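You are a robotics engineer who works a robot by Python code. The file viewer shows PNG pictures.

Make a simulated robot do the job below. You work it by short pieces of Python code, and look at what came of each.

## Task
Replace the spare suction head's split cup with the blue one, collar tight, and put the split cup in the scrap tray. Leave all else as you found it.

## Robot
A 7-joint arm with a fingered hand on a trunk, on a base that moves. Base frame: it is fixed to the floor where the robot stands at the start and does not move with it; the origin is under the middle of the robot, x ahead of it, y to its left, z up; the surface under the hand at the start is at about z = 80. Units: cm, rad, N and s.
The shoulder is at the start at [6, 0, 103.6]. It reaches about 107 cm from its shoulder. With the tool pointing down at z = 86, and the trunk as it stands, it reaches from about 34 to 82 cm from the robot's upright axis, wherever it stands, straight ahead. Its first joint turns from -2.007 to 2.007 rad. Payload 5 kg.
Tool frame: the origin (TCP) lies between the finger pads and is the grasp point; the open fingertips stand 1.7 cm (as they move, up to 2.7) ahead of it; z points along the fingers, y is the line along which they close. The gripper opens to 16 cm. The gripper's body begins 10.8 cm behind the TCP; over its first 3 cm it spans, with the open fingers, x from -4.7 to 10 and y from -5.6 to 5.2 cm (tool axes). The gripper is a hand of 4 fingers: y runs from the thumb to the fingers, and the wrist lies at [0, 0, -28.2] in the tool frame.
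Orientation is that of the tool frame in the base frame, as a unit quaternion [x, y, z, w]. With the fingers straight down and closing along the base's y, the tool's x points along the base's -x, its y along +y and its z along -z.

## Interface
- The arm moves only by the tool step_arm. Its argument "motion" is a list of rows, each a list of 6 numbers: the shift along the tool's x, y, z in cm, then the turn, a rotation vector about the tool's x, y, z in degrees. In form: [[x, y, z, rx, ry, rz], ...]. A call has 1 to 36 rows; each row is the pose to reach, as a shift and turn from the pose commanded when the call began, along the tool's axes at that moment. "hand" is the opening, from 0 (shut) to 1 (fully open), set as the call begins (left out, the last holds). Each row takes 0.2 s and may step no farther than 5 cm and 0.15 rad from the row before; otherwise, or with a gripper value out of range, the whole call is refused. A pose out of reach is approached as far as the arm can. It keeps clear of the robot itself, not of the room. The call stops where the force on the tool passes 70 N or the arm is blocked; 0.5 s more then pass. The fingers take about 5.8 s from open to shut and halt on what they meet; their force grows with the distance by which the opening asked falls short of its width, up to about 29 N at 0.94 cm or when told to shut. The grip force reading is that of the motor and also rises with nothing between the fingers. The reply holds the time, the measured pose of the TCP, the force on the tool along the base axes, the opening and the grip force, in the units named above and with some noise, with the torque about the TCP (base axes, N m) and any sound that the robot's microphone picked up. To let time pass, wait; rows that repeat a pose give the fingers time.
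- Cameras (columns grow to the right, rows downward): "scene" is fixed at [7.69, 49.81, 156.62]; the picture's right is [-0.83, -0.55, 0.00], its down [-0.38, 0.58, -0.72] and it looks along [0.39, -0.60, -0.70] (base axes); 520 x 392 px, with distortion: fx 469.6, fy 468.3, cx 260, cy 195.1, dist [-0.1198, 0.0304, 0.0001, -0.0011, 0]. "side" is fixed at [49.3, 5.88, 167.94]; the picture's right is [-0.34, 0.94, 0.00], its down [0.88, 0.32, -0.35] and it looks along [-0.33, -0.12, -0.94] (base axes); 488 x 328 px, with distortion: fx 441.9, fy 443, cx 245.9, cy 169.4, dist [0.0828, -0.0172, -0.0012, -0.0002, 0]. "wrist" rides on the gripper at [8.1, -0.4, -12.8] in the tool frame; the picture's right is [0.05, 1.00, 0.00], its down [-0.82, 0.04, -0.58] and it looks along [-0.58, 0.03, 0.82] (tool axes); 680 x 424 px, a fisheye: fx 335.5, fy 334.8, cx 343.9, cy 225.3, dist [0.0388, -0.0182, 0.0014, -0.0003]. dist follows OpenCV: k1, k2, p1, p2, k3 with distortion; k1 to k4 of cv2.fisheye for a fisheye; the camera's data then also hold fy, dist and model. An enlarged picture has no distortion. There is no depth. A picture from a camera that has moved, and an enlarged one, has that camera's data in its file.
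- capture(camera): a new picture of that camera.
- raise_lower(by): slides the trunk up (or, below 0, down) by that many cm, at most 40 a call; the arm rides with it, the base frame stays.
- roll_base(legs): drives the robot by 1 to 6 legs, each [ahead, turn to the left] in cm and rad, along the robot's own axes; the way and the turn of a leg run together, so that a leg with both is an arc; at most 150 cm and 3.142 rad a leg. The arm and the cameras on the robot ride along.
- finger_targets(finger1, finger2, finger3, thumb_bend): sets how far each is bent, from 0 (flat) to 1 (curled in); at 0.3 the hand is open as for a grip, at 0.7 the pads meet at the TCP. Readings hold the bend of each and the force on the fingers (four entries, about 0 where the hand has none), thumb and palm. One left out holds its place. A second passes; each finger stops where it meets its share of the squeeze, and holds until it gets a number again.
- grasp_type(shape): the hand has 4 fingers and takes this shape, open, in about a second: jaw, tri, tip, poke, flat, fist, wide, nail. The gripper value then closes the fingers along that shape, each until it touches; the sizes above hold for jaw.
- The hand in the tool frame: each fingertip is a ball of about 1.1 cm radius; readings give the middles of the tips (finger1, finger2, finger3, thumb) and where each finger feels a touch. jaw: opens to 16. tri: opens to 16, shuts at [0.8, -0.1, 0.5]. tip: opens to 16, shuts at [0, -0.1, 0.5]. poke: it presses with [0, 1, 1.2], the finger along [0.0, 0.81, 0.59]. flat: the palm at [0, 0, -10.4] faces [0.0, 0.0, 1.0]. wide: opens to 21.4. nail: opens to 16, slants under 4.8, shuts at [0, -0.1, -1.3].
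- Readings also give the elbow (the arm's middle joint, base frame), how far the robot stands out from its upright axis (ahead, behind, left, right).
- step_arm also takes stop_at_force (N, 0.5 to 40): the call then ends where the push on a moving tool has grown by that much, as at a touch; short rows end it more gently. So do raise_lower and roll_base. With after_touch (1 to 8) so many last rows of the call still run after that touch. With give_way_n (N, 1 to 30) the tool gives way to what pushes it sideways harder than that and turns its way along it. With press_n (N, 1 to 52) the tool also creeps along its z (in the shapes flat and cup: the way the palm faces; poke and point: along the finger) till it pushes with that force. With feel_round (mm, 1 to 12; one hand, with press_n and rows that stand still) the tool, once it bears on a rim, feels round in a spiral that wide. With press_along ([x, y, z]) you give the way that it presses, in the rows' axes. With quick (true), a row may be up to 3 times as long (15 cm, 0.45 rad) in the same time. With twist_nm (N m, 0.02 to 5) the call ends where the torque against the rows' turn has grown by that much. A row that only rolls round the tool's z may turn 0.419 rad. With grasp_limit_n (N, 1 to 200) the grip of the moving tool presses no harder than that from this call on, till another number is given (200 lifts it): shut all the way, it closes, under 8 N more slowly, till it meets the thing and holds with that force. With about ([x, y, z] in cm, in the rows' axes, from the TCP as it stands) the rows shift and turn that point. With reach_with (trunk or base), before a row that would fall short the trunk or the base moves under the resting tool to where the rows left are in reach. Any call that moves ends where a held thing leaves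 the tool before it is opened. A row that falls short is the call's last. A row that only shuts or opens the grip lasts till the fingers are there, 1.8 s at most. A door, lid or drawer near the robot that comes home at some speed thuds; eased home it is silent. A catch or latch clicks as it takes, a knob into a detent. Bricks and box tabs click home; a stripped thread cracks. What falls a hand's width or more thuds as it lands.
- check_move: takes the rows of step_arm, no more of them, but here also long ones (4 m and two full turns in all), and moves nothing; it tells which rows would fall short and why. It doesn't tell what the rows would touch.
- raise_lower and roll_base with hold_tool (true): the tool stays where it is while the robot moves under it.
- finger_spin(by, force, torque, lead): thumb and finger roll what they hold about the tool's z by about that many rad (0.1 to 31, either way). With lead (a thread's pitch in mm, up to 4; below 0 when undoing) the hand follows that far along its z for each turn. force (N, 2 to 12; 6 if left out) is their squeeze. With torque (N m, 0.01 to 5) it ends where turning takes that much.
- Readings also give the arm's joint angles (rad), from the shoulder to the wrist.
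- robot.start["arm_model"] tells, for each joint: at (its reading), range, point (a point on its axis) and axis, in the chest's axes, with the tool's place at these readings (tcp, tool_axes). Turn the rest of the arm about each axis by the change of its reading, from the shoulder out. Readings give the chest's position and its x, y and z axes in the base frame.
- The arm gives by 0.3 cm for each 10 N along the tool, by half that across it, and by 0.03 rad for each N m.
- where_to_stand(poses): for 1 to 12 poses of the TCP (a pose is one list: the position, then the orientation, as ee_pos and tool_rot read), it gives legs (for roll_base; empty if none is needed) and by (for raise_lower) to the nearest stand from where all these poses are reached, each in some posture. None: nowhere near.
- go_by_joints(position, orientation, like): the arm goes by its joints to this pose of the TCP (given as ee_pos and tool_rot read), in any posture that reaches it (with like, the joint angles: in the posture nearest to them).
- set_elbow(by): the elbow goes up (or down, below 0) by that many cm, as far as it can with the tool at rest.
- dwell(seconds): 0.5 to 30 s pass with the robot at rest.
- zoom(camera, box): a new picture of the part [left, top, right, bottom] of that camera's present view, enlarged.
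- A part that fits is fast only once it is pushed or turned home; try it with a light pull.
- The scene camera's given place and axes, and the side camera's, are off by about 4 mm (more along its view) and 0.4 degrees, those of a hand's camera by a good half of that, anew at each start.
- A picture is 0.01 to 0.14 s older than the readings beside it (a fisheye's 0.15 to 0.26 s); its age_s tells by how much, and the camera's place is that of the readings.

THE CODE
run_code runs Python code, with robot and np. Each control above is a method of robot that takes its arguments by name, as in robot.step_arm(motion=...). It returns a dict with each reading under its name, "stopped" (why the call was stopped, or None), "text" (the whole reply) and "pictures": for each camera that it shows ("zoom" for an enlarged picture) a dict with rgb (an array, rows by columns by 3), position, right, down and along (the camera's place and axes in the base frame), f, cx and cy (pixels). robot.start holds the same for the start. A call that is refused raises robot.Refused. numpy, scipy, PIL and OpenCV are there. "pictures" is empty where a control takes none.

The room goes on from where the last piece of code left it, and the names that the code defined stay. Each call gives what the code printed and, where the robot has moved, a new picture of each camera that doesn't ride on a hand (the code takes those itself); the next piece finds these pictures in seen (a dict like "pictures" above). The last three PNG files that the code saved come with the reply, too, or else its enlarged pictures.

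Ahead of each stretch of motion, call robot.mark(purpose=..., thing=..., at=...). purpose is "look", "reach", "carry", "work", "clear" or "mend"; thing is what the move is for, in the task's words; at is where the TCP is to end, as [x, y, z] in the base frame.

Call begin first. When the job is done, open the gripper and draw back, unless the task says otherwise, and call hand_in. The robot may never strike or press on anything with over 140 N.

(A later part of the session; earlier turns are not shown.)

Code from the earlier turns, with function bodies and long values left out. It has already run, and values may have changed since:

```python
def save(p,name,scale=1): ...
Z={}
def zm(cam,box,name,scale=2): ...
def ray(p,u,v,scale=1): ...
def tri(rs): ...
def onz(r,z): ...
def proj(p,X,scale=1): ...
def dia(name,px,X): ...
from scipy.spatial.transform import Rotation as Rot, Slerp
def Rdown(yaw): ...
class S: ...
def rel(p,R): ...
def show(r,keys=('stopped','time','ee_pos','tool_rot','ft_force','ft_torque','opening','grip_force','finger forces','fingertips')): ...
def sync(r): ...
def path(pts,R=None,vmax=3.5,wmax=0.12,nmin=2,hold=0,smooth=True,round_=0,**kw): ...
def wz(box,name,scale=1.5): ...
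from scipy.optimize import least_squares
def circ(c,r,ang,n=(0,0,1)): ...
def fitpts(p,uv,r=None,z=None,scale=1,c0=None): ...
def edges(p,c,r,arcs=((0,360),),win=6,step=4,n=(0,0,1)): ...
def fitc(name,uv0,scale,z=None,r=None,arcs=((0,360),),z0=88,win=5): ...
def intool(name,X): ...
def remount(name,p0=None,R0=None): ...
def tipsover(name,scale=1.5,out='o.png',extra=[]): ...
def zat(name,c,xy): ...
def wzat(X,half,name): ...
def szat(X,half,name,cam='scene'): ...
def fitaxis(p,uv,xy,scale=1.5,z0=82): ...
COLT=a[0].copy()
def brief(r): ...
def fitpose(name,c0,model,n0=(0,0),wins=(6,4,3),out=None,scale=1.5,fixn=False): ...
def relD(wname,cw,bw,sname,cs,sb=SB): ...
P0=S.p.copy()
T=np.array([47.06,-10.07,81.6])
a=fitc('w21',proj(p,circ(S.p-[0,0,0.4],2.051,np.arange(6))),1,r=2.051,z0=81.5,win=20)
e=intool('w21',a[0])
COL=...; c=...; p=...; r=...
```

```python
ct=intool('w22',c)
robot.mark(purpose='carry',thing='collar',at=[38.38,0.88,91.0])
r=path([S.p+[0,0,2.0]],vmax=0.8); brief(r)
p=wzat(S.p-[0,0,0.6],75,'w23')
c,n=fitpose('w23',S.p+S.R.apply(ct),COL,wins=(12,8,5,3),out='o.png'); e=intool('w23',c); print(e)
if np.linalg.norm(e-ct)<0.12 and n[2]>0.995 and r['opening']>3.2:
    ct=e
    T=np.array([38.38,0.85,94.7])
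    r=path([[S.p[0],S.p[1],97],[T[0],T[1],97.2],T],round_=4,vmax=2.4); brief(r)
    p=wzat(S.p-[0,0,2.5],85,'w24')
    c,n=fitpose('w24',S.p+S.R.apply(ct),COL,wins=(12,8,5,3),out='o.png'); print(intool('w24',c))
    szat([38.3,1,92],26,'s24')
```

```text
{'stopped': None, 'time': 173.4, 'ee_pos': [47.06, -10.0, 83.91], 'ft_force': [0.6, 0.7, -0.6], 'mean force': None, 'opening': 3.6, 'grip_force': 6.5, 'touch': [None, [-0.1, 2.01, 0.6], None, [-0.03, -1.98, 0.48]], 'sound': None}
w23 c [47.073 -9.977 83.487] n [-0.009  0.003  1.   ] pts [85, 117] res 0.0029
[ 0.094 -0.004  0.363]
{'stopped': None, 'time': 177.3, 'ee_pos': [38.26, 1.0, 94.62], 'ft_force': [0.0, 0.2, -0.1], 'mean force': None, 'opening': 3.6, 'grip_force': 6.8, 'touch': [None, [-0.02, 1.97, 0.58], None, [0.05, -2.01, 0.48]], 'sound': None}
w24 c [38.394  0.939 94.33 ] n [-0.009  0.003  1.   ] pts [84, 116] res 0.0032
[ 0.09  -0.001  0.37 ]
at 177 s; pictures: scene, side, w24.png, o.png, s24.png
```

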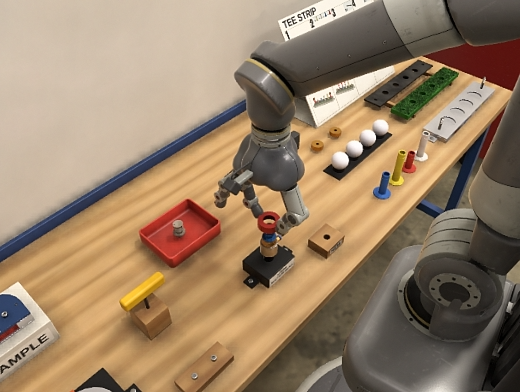

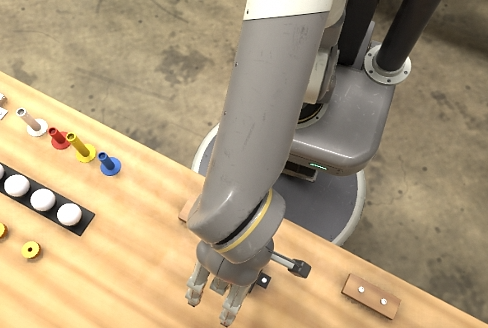

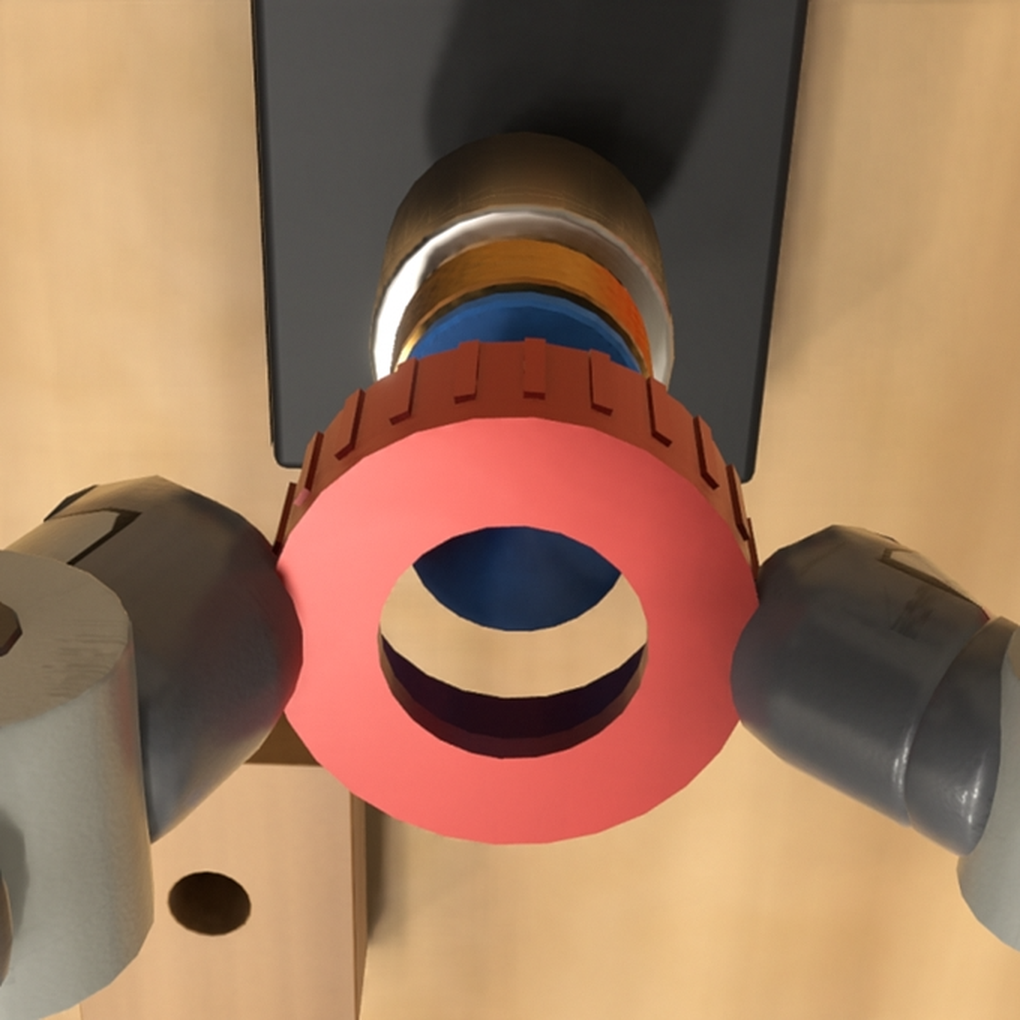

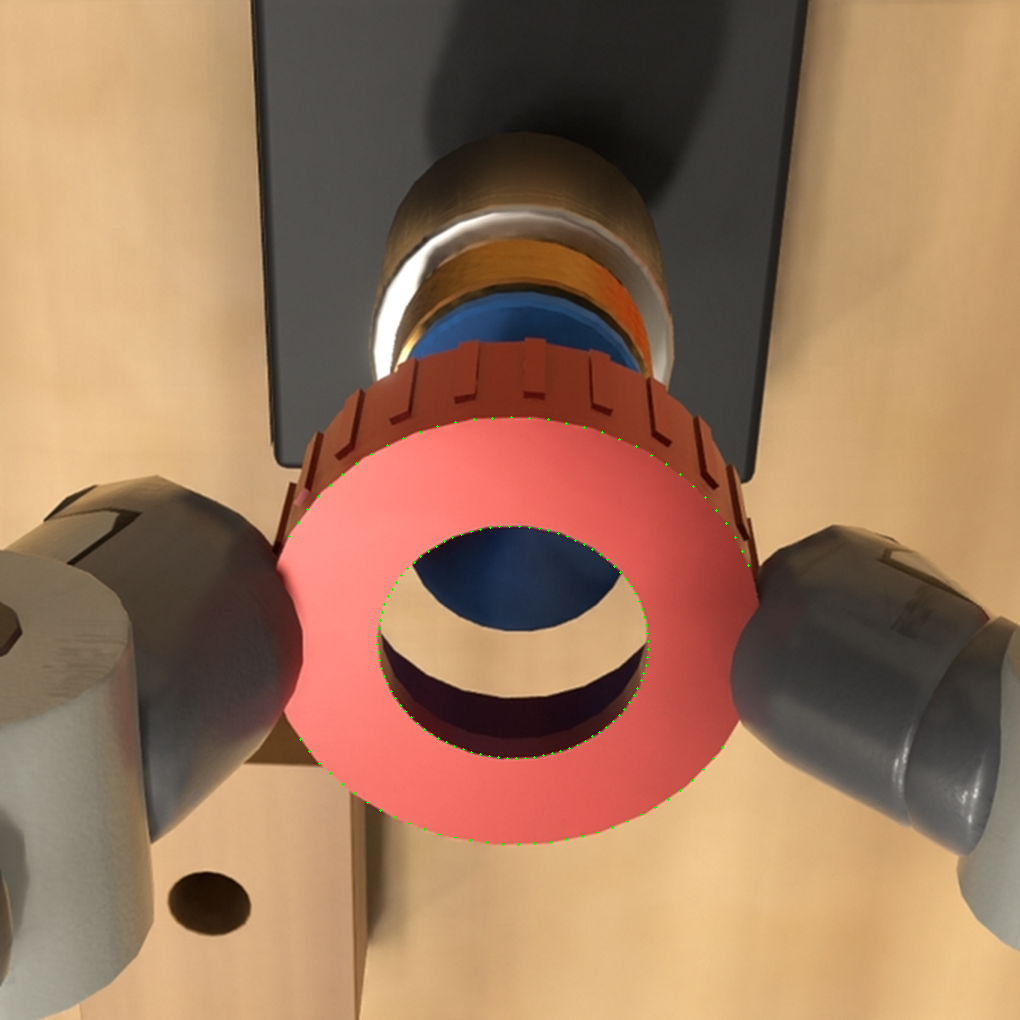

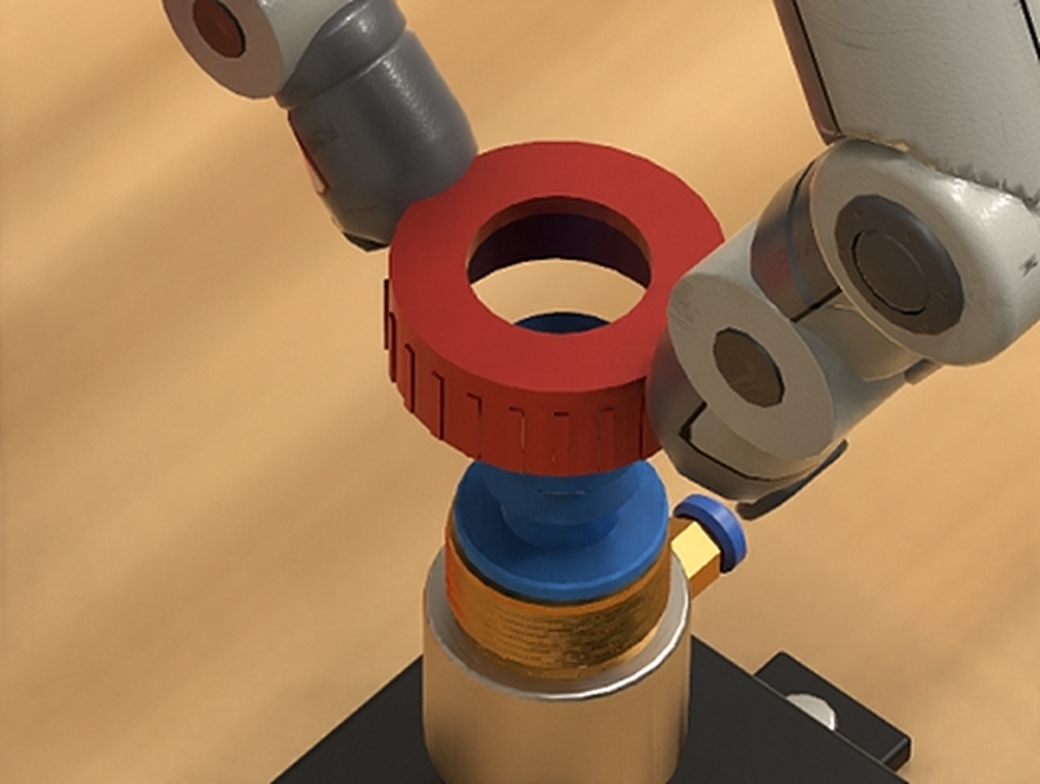

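```python
ct=intool('w24',c); nt=S.R.inv().apply(n)
SC=np.array([38.191,0.383,91.8])
def fitfixed(name,c0,r,arcs,wins=(10,5,3)):
    p=Z[name]; c=np.array(c0,float)
    for wv in wins:
        E=edges(p,c,r,arcs,wv,3); Q=np.array([onz(ray(p,u,v),c[2]) for u,v in E])
        s=least_squares(lambda x:np.linalg.norm(Q[:,:2]-x,axis=1)-r,c[:2],loss='soft_l1',f_scale=0.005); c[:2]=s.x
    print(name,c,len(E),round(float(np.median(np.abs(s.fun))),4)); return c
c0,_,_=fitpts(Z['w24'],[(415,568),(450,609),(515,631),(580,614),(620,576)],z=92,scale=1.5)
bw=fitfixed('w24',c0,1.064,((205,320),))
bw2,_=fitpose('w24',bw,[(0,1.064,((205,320),)),(-2.68,1.33,((25,140),))],fixn=True,wins=(4,3,2),out='o.png')
cs=fitc('s24',[(468,262),(652,268),(560,196),(560,333)],2,z=94.1)
print(c-bw2, relD('w24',c,bw,'s24',cs[0],SC))
```

```text
w24 [38.409  0.762 92.   ] 39 0.0002
w24 c [38.409  0.738 91.96 ] n [-0.  0.  1.] pts [39, 39] res 0.0037
s24 [38.123  0.635 94.1  ] 1.129 n 83 76 res 0.004
[-0.015  0.201  2.37 ] (array([-0.015,  0.127,  2.182]), [0.03, 0.03])
at 177 s; pictures: o.png
```

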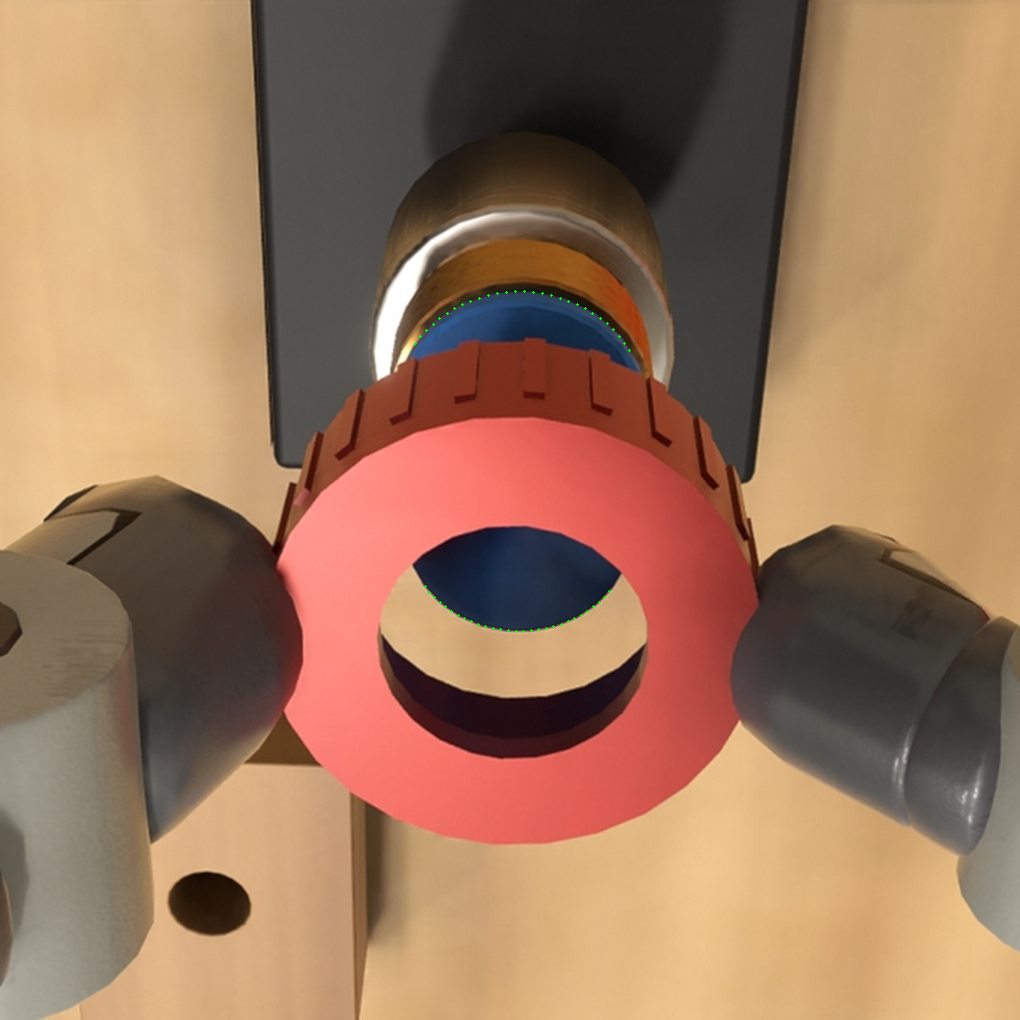

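```python
Rc=Rot.from_rotvec(np.cross(n,[0,0,1]))*S.R
CT=c-np.array([-0.02,0.125,2.19])
T=CT+[0,0,0.62]-Rc.apply(ct)
r=path([T],Rc,nmin=5); brief(r)
p=wzat(S.p-[0,0,1.5],75,'w25')
c,n=fitpose('w25',S.p+S.R.apply(ct),COL,wins=(8,5,3)); print(intool('w25',c))
bw=fitfixed('w25',CT,1.064,((205,320),),wins=(14,5,3))
szat([38.3,1,91],22,'s25')
cs=fitfixed('s25',SC+[0,0,0.62],2.06,((-20,140),))
print(relD('w25',c,bw,'s25',cs,SC))
```

```text
{'stopped': None, 'time': 178.7, 'ee_pos': [38.38, 0.88, 93.17], 'ft_force': [0.0, -0.7, -0.8], 'mean force': None, 'opening': 3.6, 'grip_force': 7.5, 'touch': [None, [0.0, 1.94, 0.63], None, [0.0, -2.03, 0.49]], 'sound': None}
w25 c [38.416  0.813 92.761] n [0.    0.001 1.   ] pts [85, 116] res 0.0028
[0.089 0.    0.369]
w25 [38.399  0.828 92.14 ] 36 0.0026
s25 [38.285  0.343 92.42 ] 43 0.0056
(array([0.029, 0.064, 0.757]), [0.0, 0.0])
at 179 s; pictures: scene, side, w25.png, s25.png
```

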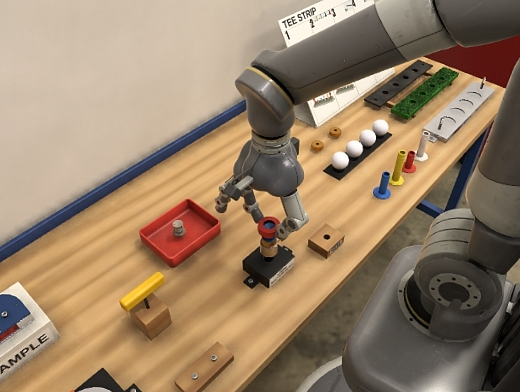

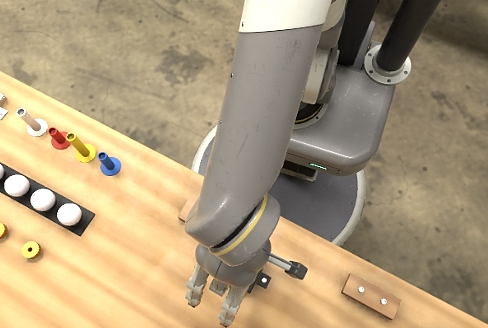

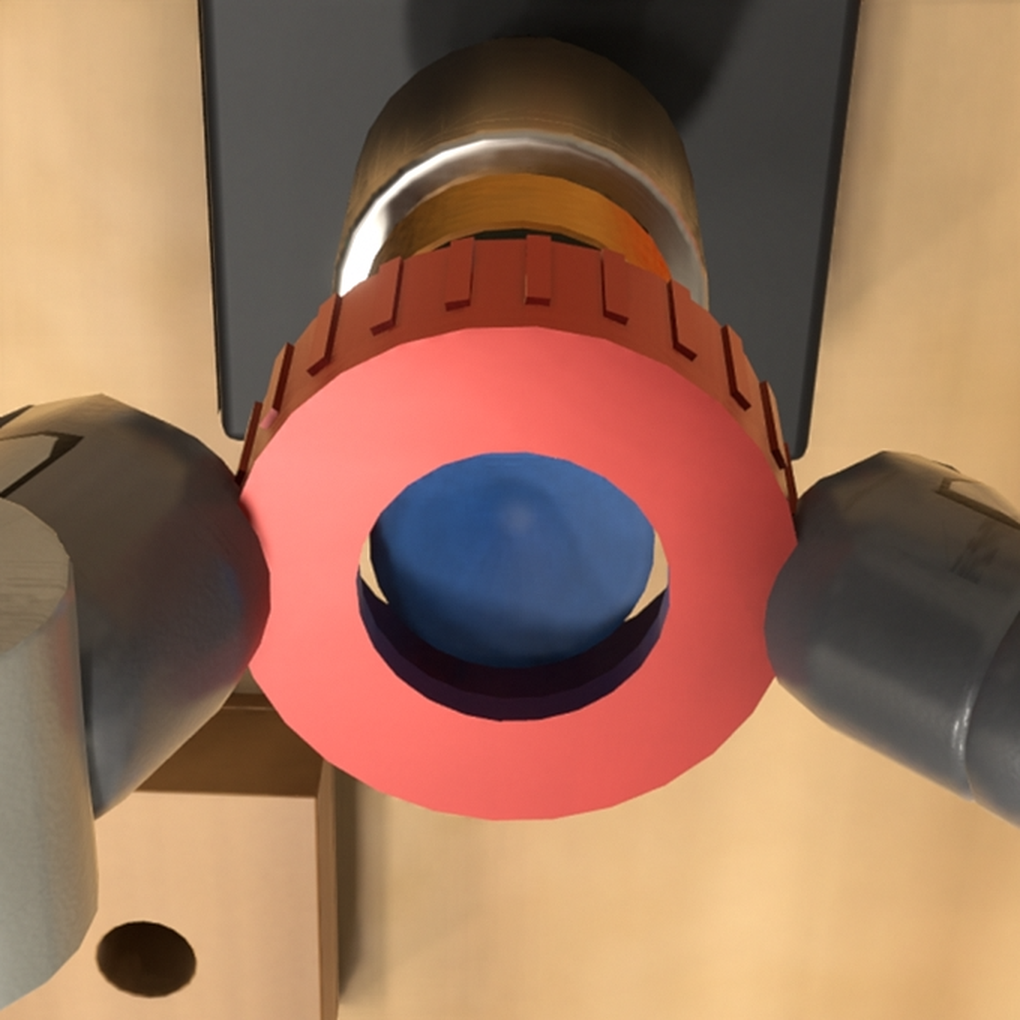

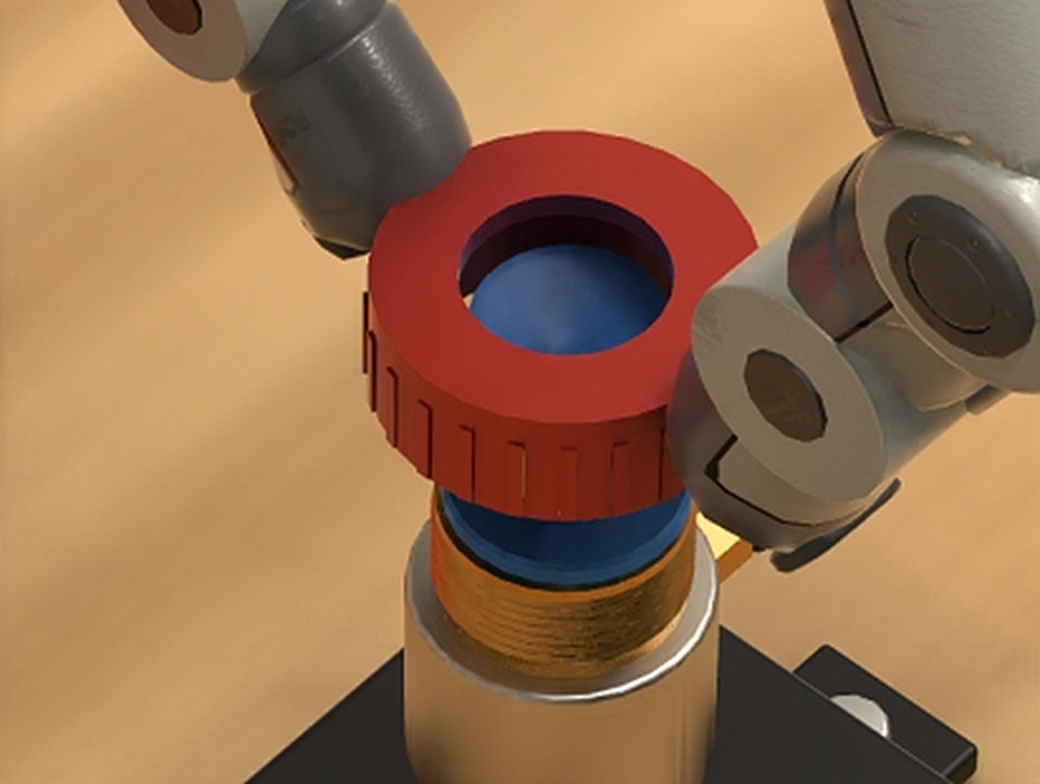

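```python
P0=S.p.copy(); Rk=S.R
r=path([P0+[-0.025,-0.05,-0.15],P0+[-0.025,-0.05,-1.2],P0+[-0.02,-0.025,-1.7],P0+[-0.02,-0.025,-2.6]],vmax=0.14,smooth=False,stop_at_force=2.0); show(r)
S.R=Rk; S.p=np.array([P0[0]-0.02,P0[1]-0.03,r['ee_pos'][2]])
p=wzat(S.p-[0,0,0.8],75,'w26')
c,n=fitpose('w26',S.p+S.R.apply(ct),[(0,2.051,((15,145),(200,235),(290,325))),(0,1.12,((-10,170),))],wins=(12,8,5,3),out='o.png'); print(intool('w26',c))
bw=fitc('w26',proj(p,circ(CT,1.064,np.arange(6))),1,r=1.064,z0=92,win=20)[0]; print(c-bw)
szat([38.3,1,90],22,'s26')
```

```text
time: 182.8
ee_pos: [38.32, 0.85, 90.89]
tool_rot: [0.765, 0.644, 0.001, -0.006]
ft_force: [0.8, 0.1, 0.6]
ft_torque: [-0.01, -0.02, 0.01]
opening: 3.6
grip_force: 7.8
shape: tip
bend: [0.27, 0.61, 0.27, 0.61]
finger forces: [0.0, 6.4, 0.0, 0.0, 6.6, 0.1]
fingertips: [[3.02, 9.57, 0.33], [-0.01, 2.85, 0.56], [-2.93, 9.44, 0.53], [0.0, -2.97, 0.39]]
touch: [-, [0.02, 2.08, 0.54], -, [0.0, -2.05, 0.48]]
joint angles: [-0.073, -0.086, -0.052, 2.388, -0.257, 0.986, -0.073]
elbow: [6.66, -0.16, 142.28]
joints allow a turn about the tool's z of: [3.142, -2.967]
trunk travel left (down, up): [-64.5, 34.5]
robot x, y, heading: [0.13, -0.06, 0.002]
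stands out: [49.6, 30.2, 34.5, 34.5]
chest position: [0.02, 0.11, 103.44]
chest axes: [[1.0, 0.0, 0.0], [0.0, 1.0, -0.0001], [0.0, 0.0001, 1.0]]
stopped in row 18: the force on the tool changed by as much as was asked; the commanded pose now lies on the row's line, as far along as the tool got
w26 c [38.399  0.79  90.515] n [0.002 0.007 1.   ] pts [64, 60] res 0.0027
[0.097 0.002 0.375]
w26 [38.401  0.772 92.045] 1.064 n 89 89 res 0.0023
[-0.002  0.019 -1.53 ]
at 183 s; pictures: scene, side, w26.png, o.png, s26.png
```

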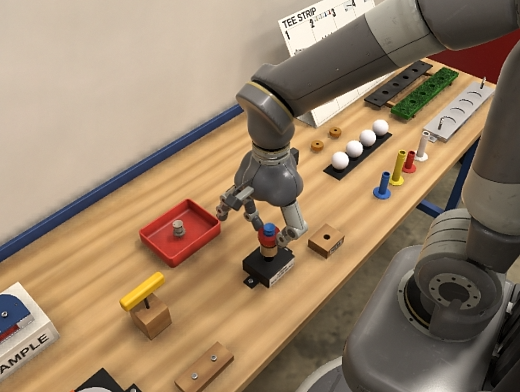

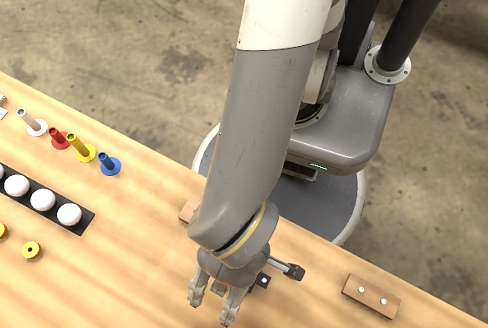

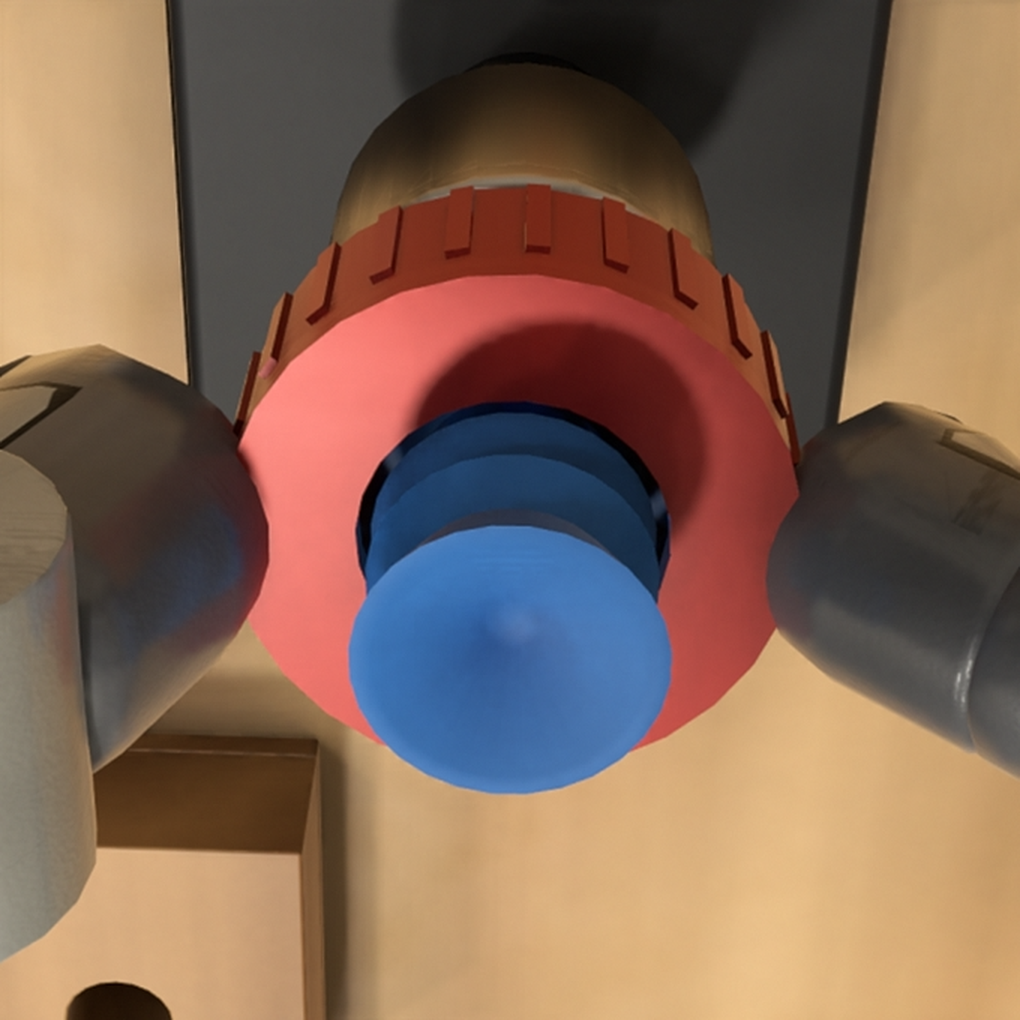

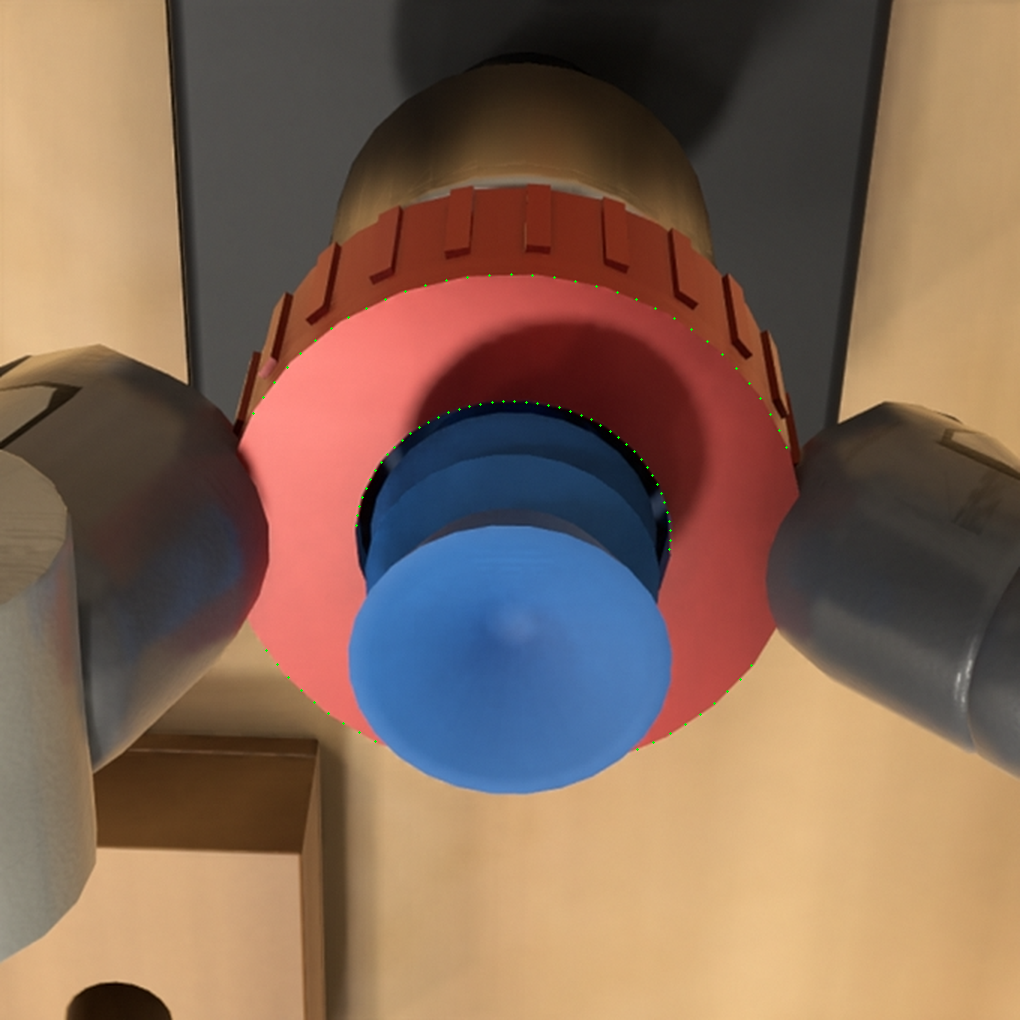

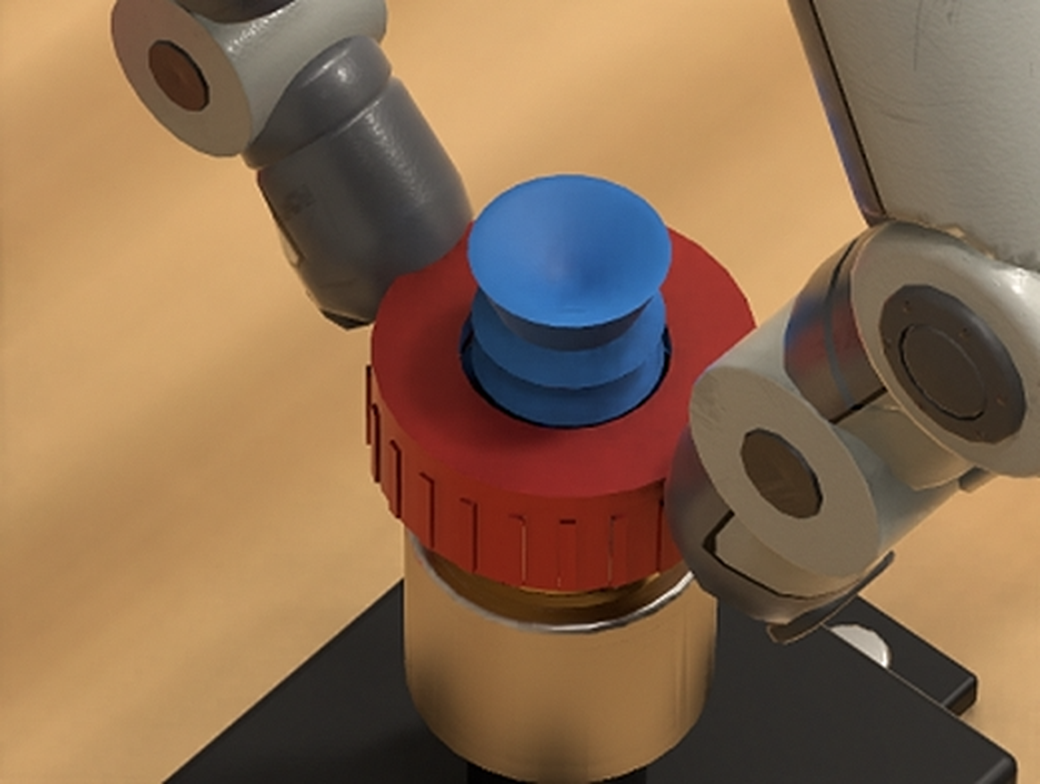

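```python
robot.mark(purpose='work',thing='collar',at=[38.4,0.81,89.75])
r=robot.step_arm(motion=[[0,0,0,0,0,0]],hand=0.3); S.last=r; brief(r)
T=np.array([c[0],c[1]+0.02,c[2]-0.2])
r=path([T],Rdown(-100),nmin=3); brief(r)
COL2=[(0,2.051,((15,145),(200,225),(300,325))),(0,1.12,((-10,170),))]
def meas(name,dz):
    p=wzat(S.p-[0,0,0.3],75,name)
    c,n=fitpose(name,S.p+[0,0,0.2],COL2,wins=(16,8,5,3),out='o.png'); print('collar in tool',intool(name,c))
    bw=fitc(name,proj(p,circ(c+[0,-0.04,dz],1.064,np.arange(6))),1,r=1.064,z0=92,win=16)[0]; print('collar - cup top',c-bw)
    return c,bw
c,bw=meas('w27',1.53)
if np.abs(intool('w27',c)[:2]).max()<0.13:
    r=robot.finger_spin(by=6.28,force=6,torque=0.15,lead=1.5); S.last=r; show(r); sync(r)
    c,bw=meas('w28',1.68)
szat([38.3,1,90],22,'s28')
```

```text
{'stopped': None, 'time': 184.3, 'ee_pos': [38.32, 0.82, 90.88], 'ft_force': [-0.2, 0.0, -0.5], 'mean force': [-0.23, 0.1, 0.33], 'opening': 4.77, 'grip_force': 0.1, 'touch': None, 'sound': None}
{'stopped': None, 'time': 185.2, 'ee_pos': [38.34, 0.94, 90.31], 'ft_force': [-0.1, -0.4, 0.0], 'mean force': None, 'opening': 4.77, 'grip_force': 0.2, 'touch': None, 'sound': None}
w27 c [38.334  0.887 90.393] n [-0.001  0.001  1.   ] pts [61, 60] res 0.0028
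collar in tool [ 0.064 -0.078 -0.079]
w27 [38.327  0.845 91.899] 1.064 n 89 89 res 0.0017
collar - cup top [ 0.006  0.042 -1.505]
time: 210.0
ee_pos: [38.44, 0.92, 90.39]
tool_rot: [0.768, 0.641, -0.001, 0.002]
ft_force: [-0.3, 0.5, -0.3]
mean force: [-0.08, -0.01, -0.75]
ft_torque: [-0.01, 0.02, 0.0]
opening: 4.72
grip_force: 0.1
shape: tip
bend: [0.03, 0.58, 0.02, 0.58]
finger forces: [0.0, 0.0, 0.0, 0.0, 0.0, 0.0]
fingertips: [[2.97, 12.38, -1.42], [-0.01, 3.4, 0.63], [-3.01, 12.29, -1.36], [0.0, -3.59, 0.44]]
joint angles: [-0.04, -0.077, -0.007, 2.402, -0.26, 0.953, -0.035]
elbow: [6.88, 0.08, 142.67]
trunk travel left (down, up): [-64.5, 34.5]
robot x, y, heading: [0.13, -0.06, 0.002]
stands out: [52.7, 30.2, 34.5, 34.5]
chest position: [0.02, 0.11, 103.44]
chest axes: [[1.0, 0.0, 0.0], [0.0, 1.0, -0.0001], [0.0, 0.0001, 1.0]]
fingers rolled: 6.283
strokes: 4
w28 c [38.431  1.099 90.858] n [-0.043 -0.118  0.992] pts [24, 24] res 0.0117
collar in tool [ 0.172 -0.04  -0.468]
w28 [38.443  0.93  92.189] 1.064 n 89 89 res 0.0017
collar - cup top [-0.012  0.169 -1.332]
at 210 s; pictures: scene, side, w28.png, o.png, s28.png
```

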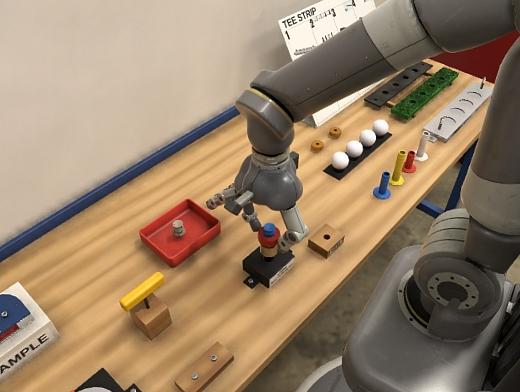

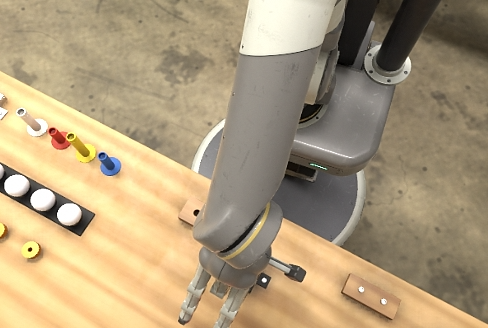

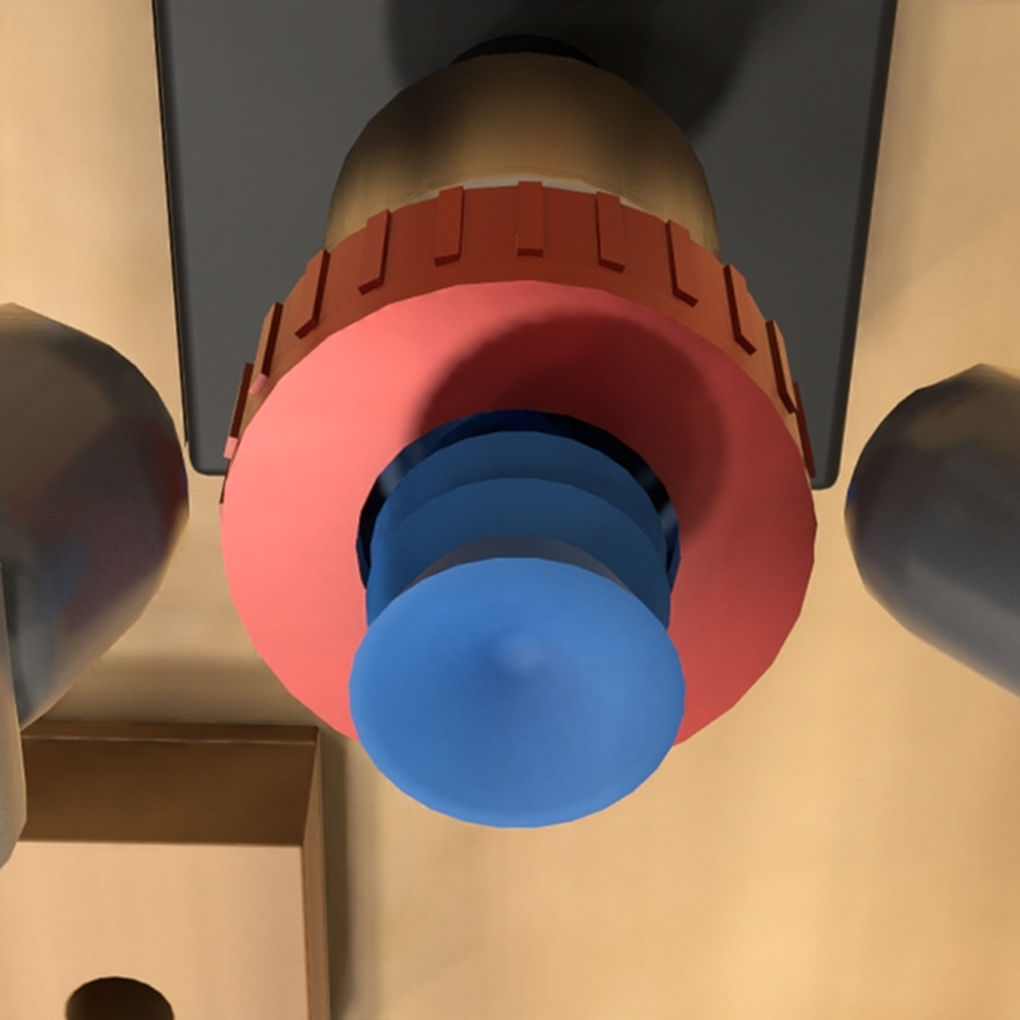

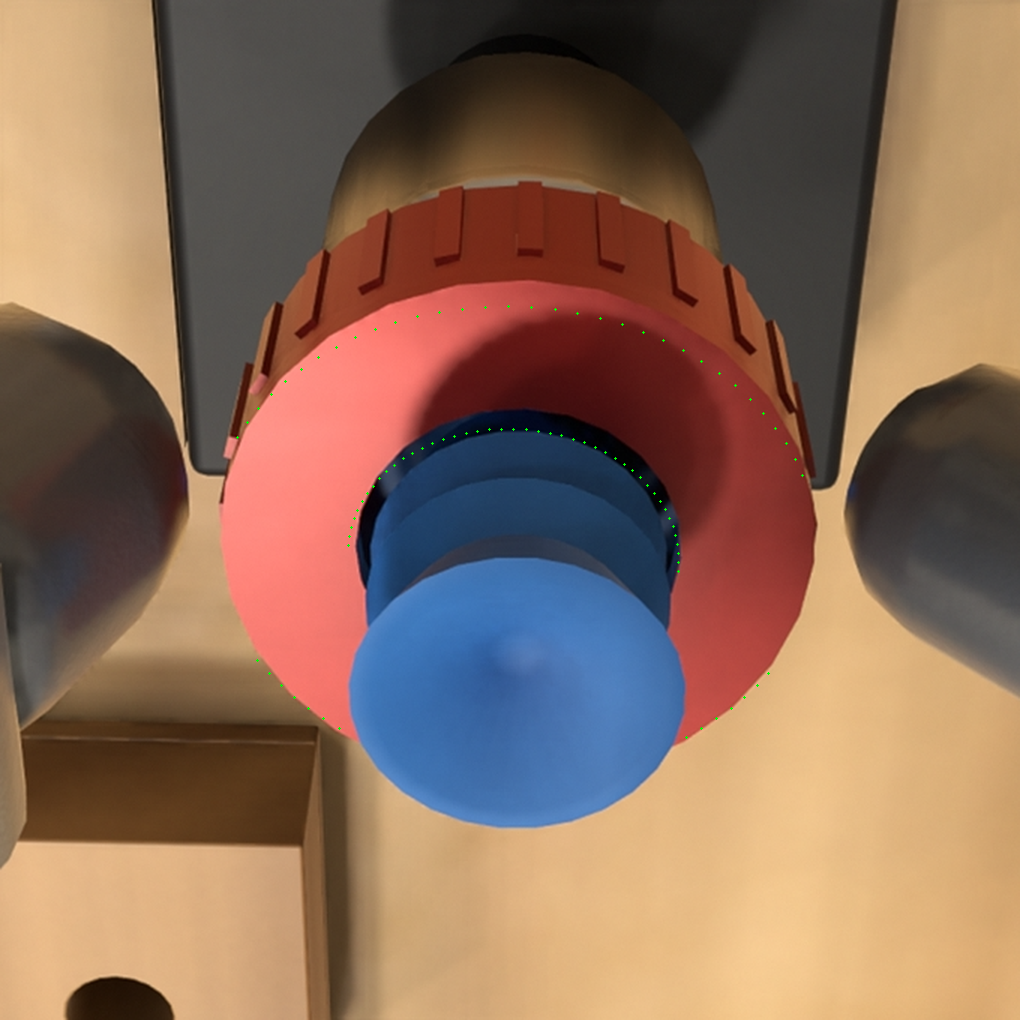

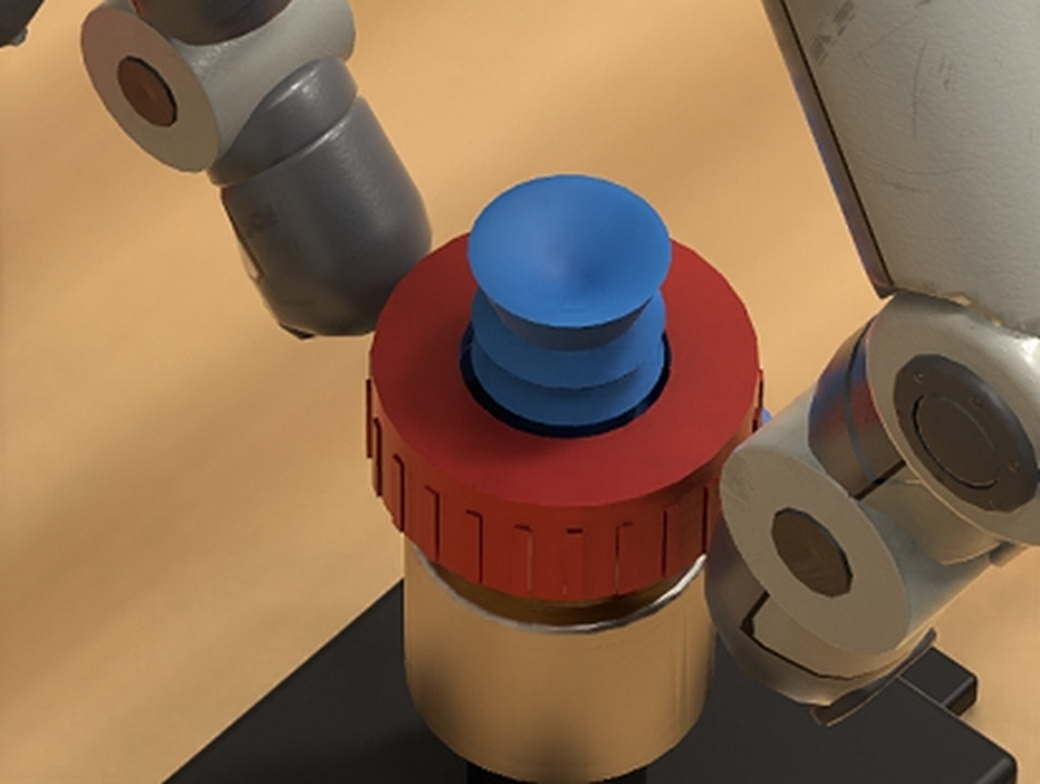

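```python
def meas(name,dz,new=True):
    p=wzat(S.p-[0,0,0.3],75,name) if new else Z[name]
    bw=fitc(name,proj(p,circ(S.p+[0,-0.04,0.12+dz],1.064,np.arange(6))),1,r=1.064,z0=92,win=22)[0]
    yaw=np.degrees(np.arctan2(*S.R.apply([1,0,0])[[1,0]]))-80
    mod=[(dz_,rr,tuple((a+yaw,b+yaw) for a,b in arcs)) for dz_,rr,arcs in [(0,2.051,((-55,215),)),(0,1.12,((-10,170),))]]
    c,n=fitpose(name,bw+[0,0.04,-dz],mod,wins=(6,4,3),out='o.png'); print('collar in tool',intool(name,c),'collar - cup top',c-bw)
    return c,bw
c,bw=meas('w28',1.65,new=False)
```

```text
w28 [38.443  0.93  92.19 ] 1.064 n 89 89 res 0.0015
w28 c [38.45   0.993 90.56 ] n [ 0.    -0.004  1.   ] pts [88, 60] res 0.0028
collar in tool [ 0.073 -0.003 -0.17 ] collar - cup top [ 0.007  0.063 -1.63 ]
at 210 s; pictures: o.png
```

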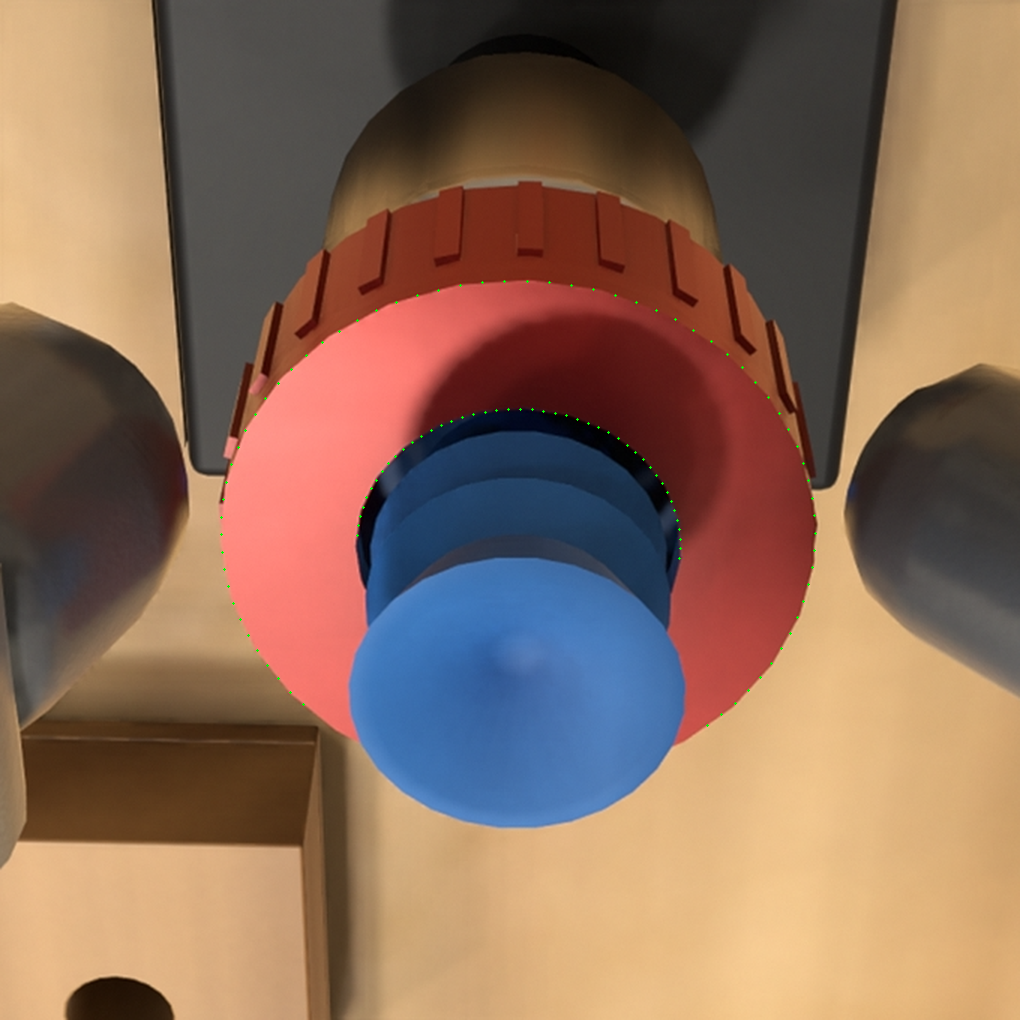

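```python
r=robot.finger_spin(by=12.56,force=6,torque=0.15,lead=1.5); S.last=r; sync(r); print(r['text'].split('chest axes')[1]); brief(r)
c,bw=meas('w29',1.94)
if not r['stopped']:
    r=robot.finger_spin(by=11,force=6,torque=0.15,lead=1.5); S.last=r; sync(r); show(r)
    c,bw=meas('w30',2.09)
zm('scene',[235,205,305,265],'s30')
a3=fitc('s30',[(367,388),(652,388),(509,495),(410,310),(610,312)],2,z=89.7,arcs=((20,160),))
```

```text
: [[1.0, 0.0, 0.0], [0.0, 1.0, -0.0001], [0.0, 0.0001, 1.0]]
fingers rolled: 12.566
strokes: 6
{'stopped': None, 'time': 254.3, 'ee_pos': [38.31, 1.04, 89.86], 'ft_force': [0.0, -0.4, 0.6], 'mean force': [-0.24, -0.26, 0.19], 'opening': 4.81, 'grip_force': 0.0, 'touch': None, 'sound': None}
w29 [38.298  1.033 92.005] 1.064 n 88 88 res 0.0019
w29 c [38.307  1.096 90.077] n [-0.001 -0.005  1.   ] pts [89, 60] res 0.0027
collar in tool [ 0.052 -0.012 -0.217] collar - cup top [ 0.008  0.063 -1.928]
time: 286.4
ee_pos: [38.3, 1.07, 89.65]
tool_rot: [0.756, 0.655, -0.003, 0.009]
ft_force: [0.2, 0.6, 0.5]
mean force: [-0.11, 0.12, 0.15]
ft_torque: [0.0, 0.04, 0.01]
opening: 4.71
grip_force: 0.0
shape: tip
bend: [0.02, 0.58, 0.05, 0.58]
finger forces: [0.1, 0.0, 0.0, 0.0, 0.0, 0.0]
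fingertips: [[2.96, 12.35, -1.37], [0.02, 3.53, 0.72], [-3.03, 11.98, -1.0], [0.02, -3.7, 0.36]]
joint angles: [-0.014, -0.068, 0.033, 2.412, -0.269, 0.925, -0.037]
elbow: [7.62, -0.15, 142.51]
trunk travel left (down, up): [-64.5, 34.5]
robot x, y, heading: [0.13, -0.06, 0.002]
stands out: [52.7, 30.2, 34.5, 34.5]
chest position: [0.02, 0.11, 103.44]
chest axes: [[1.0, 0.0, 0.0], [0.0, 1.0, -0.0001], [0.0, 0.0001, 1.0]]
fingers rolled: 7.278
strokes: 5
stopped: the twist at the wrist rose to the torque asked for
w30 [38.293  0.991 92.076] 1.064 n 90 90 res 0.0018
w30 c [38.304  1.058 89.991] n [-0.003 -0.003  1.   ] pts [86, 60] res 0.0027
collar in tool [-0.017  0.009 -0.341] collar - cup top [ 0.011  0.067 -2.085]
s30 [38.182  0.438 89.7  ] 2.077 n 34 33 res 0.0054
at 286 s; pictures: scene, side, w30.png, o.png, s30.png
```

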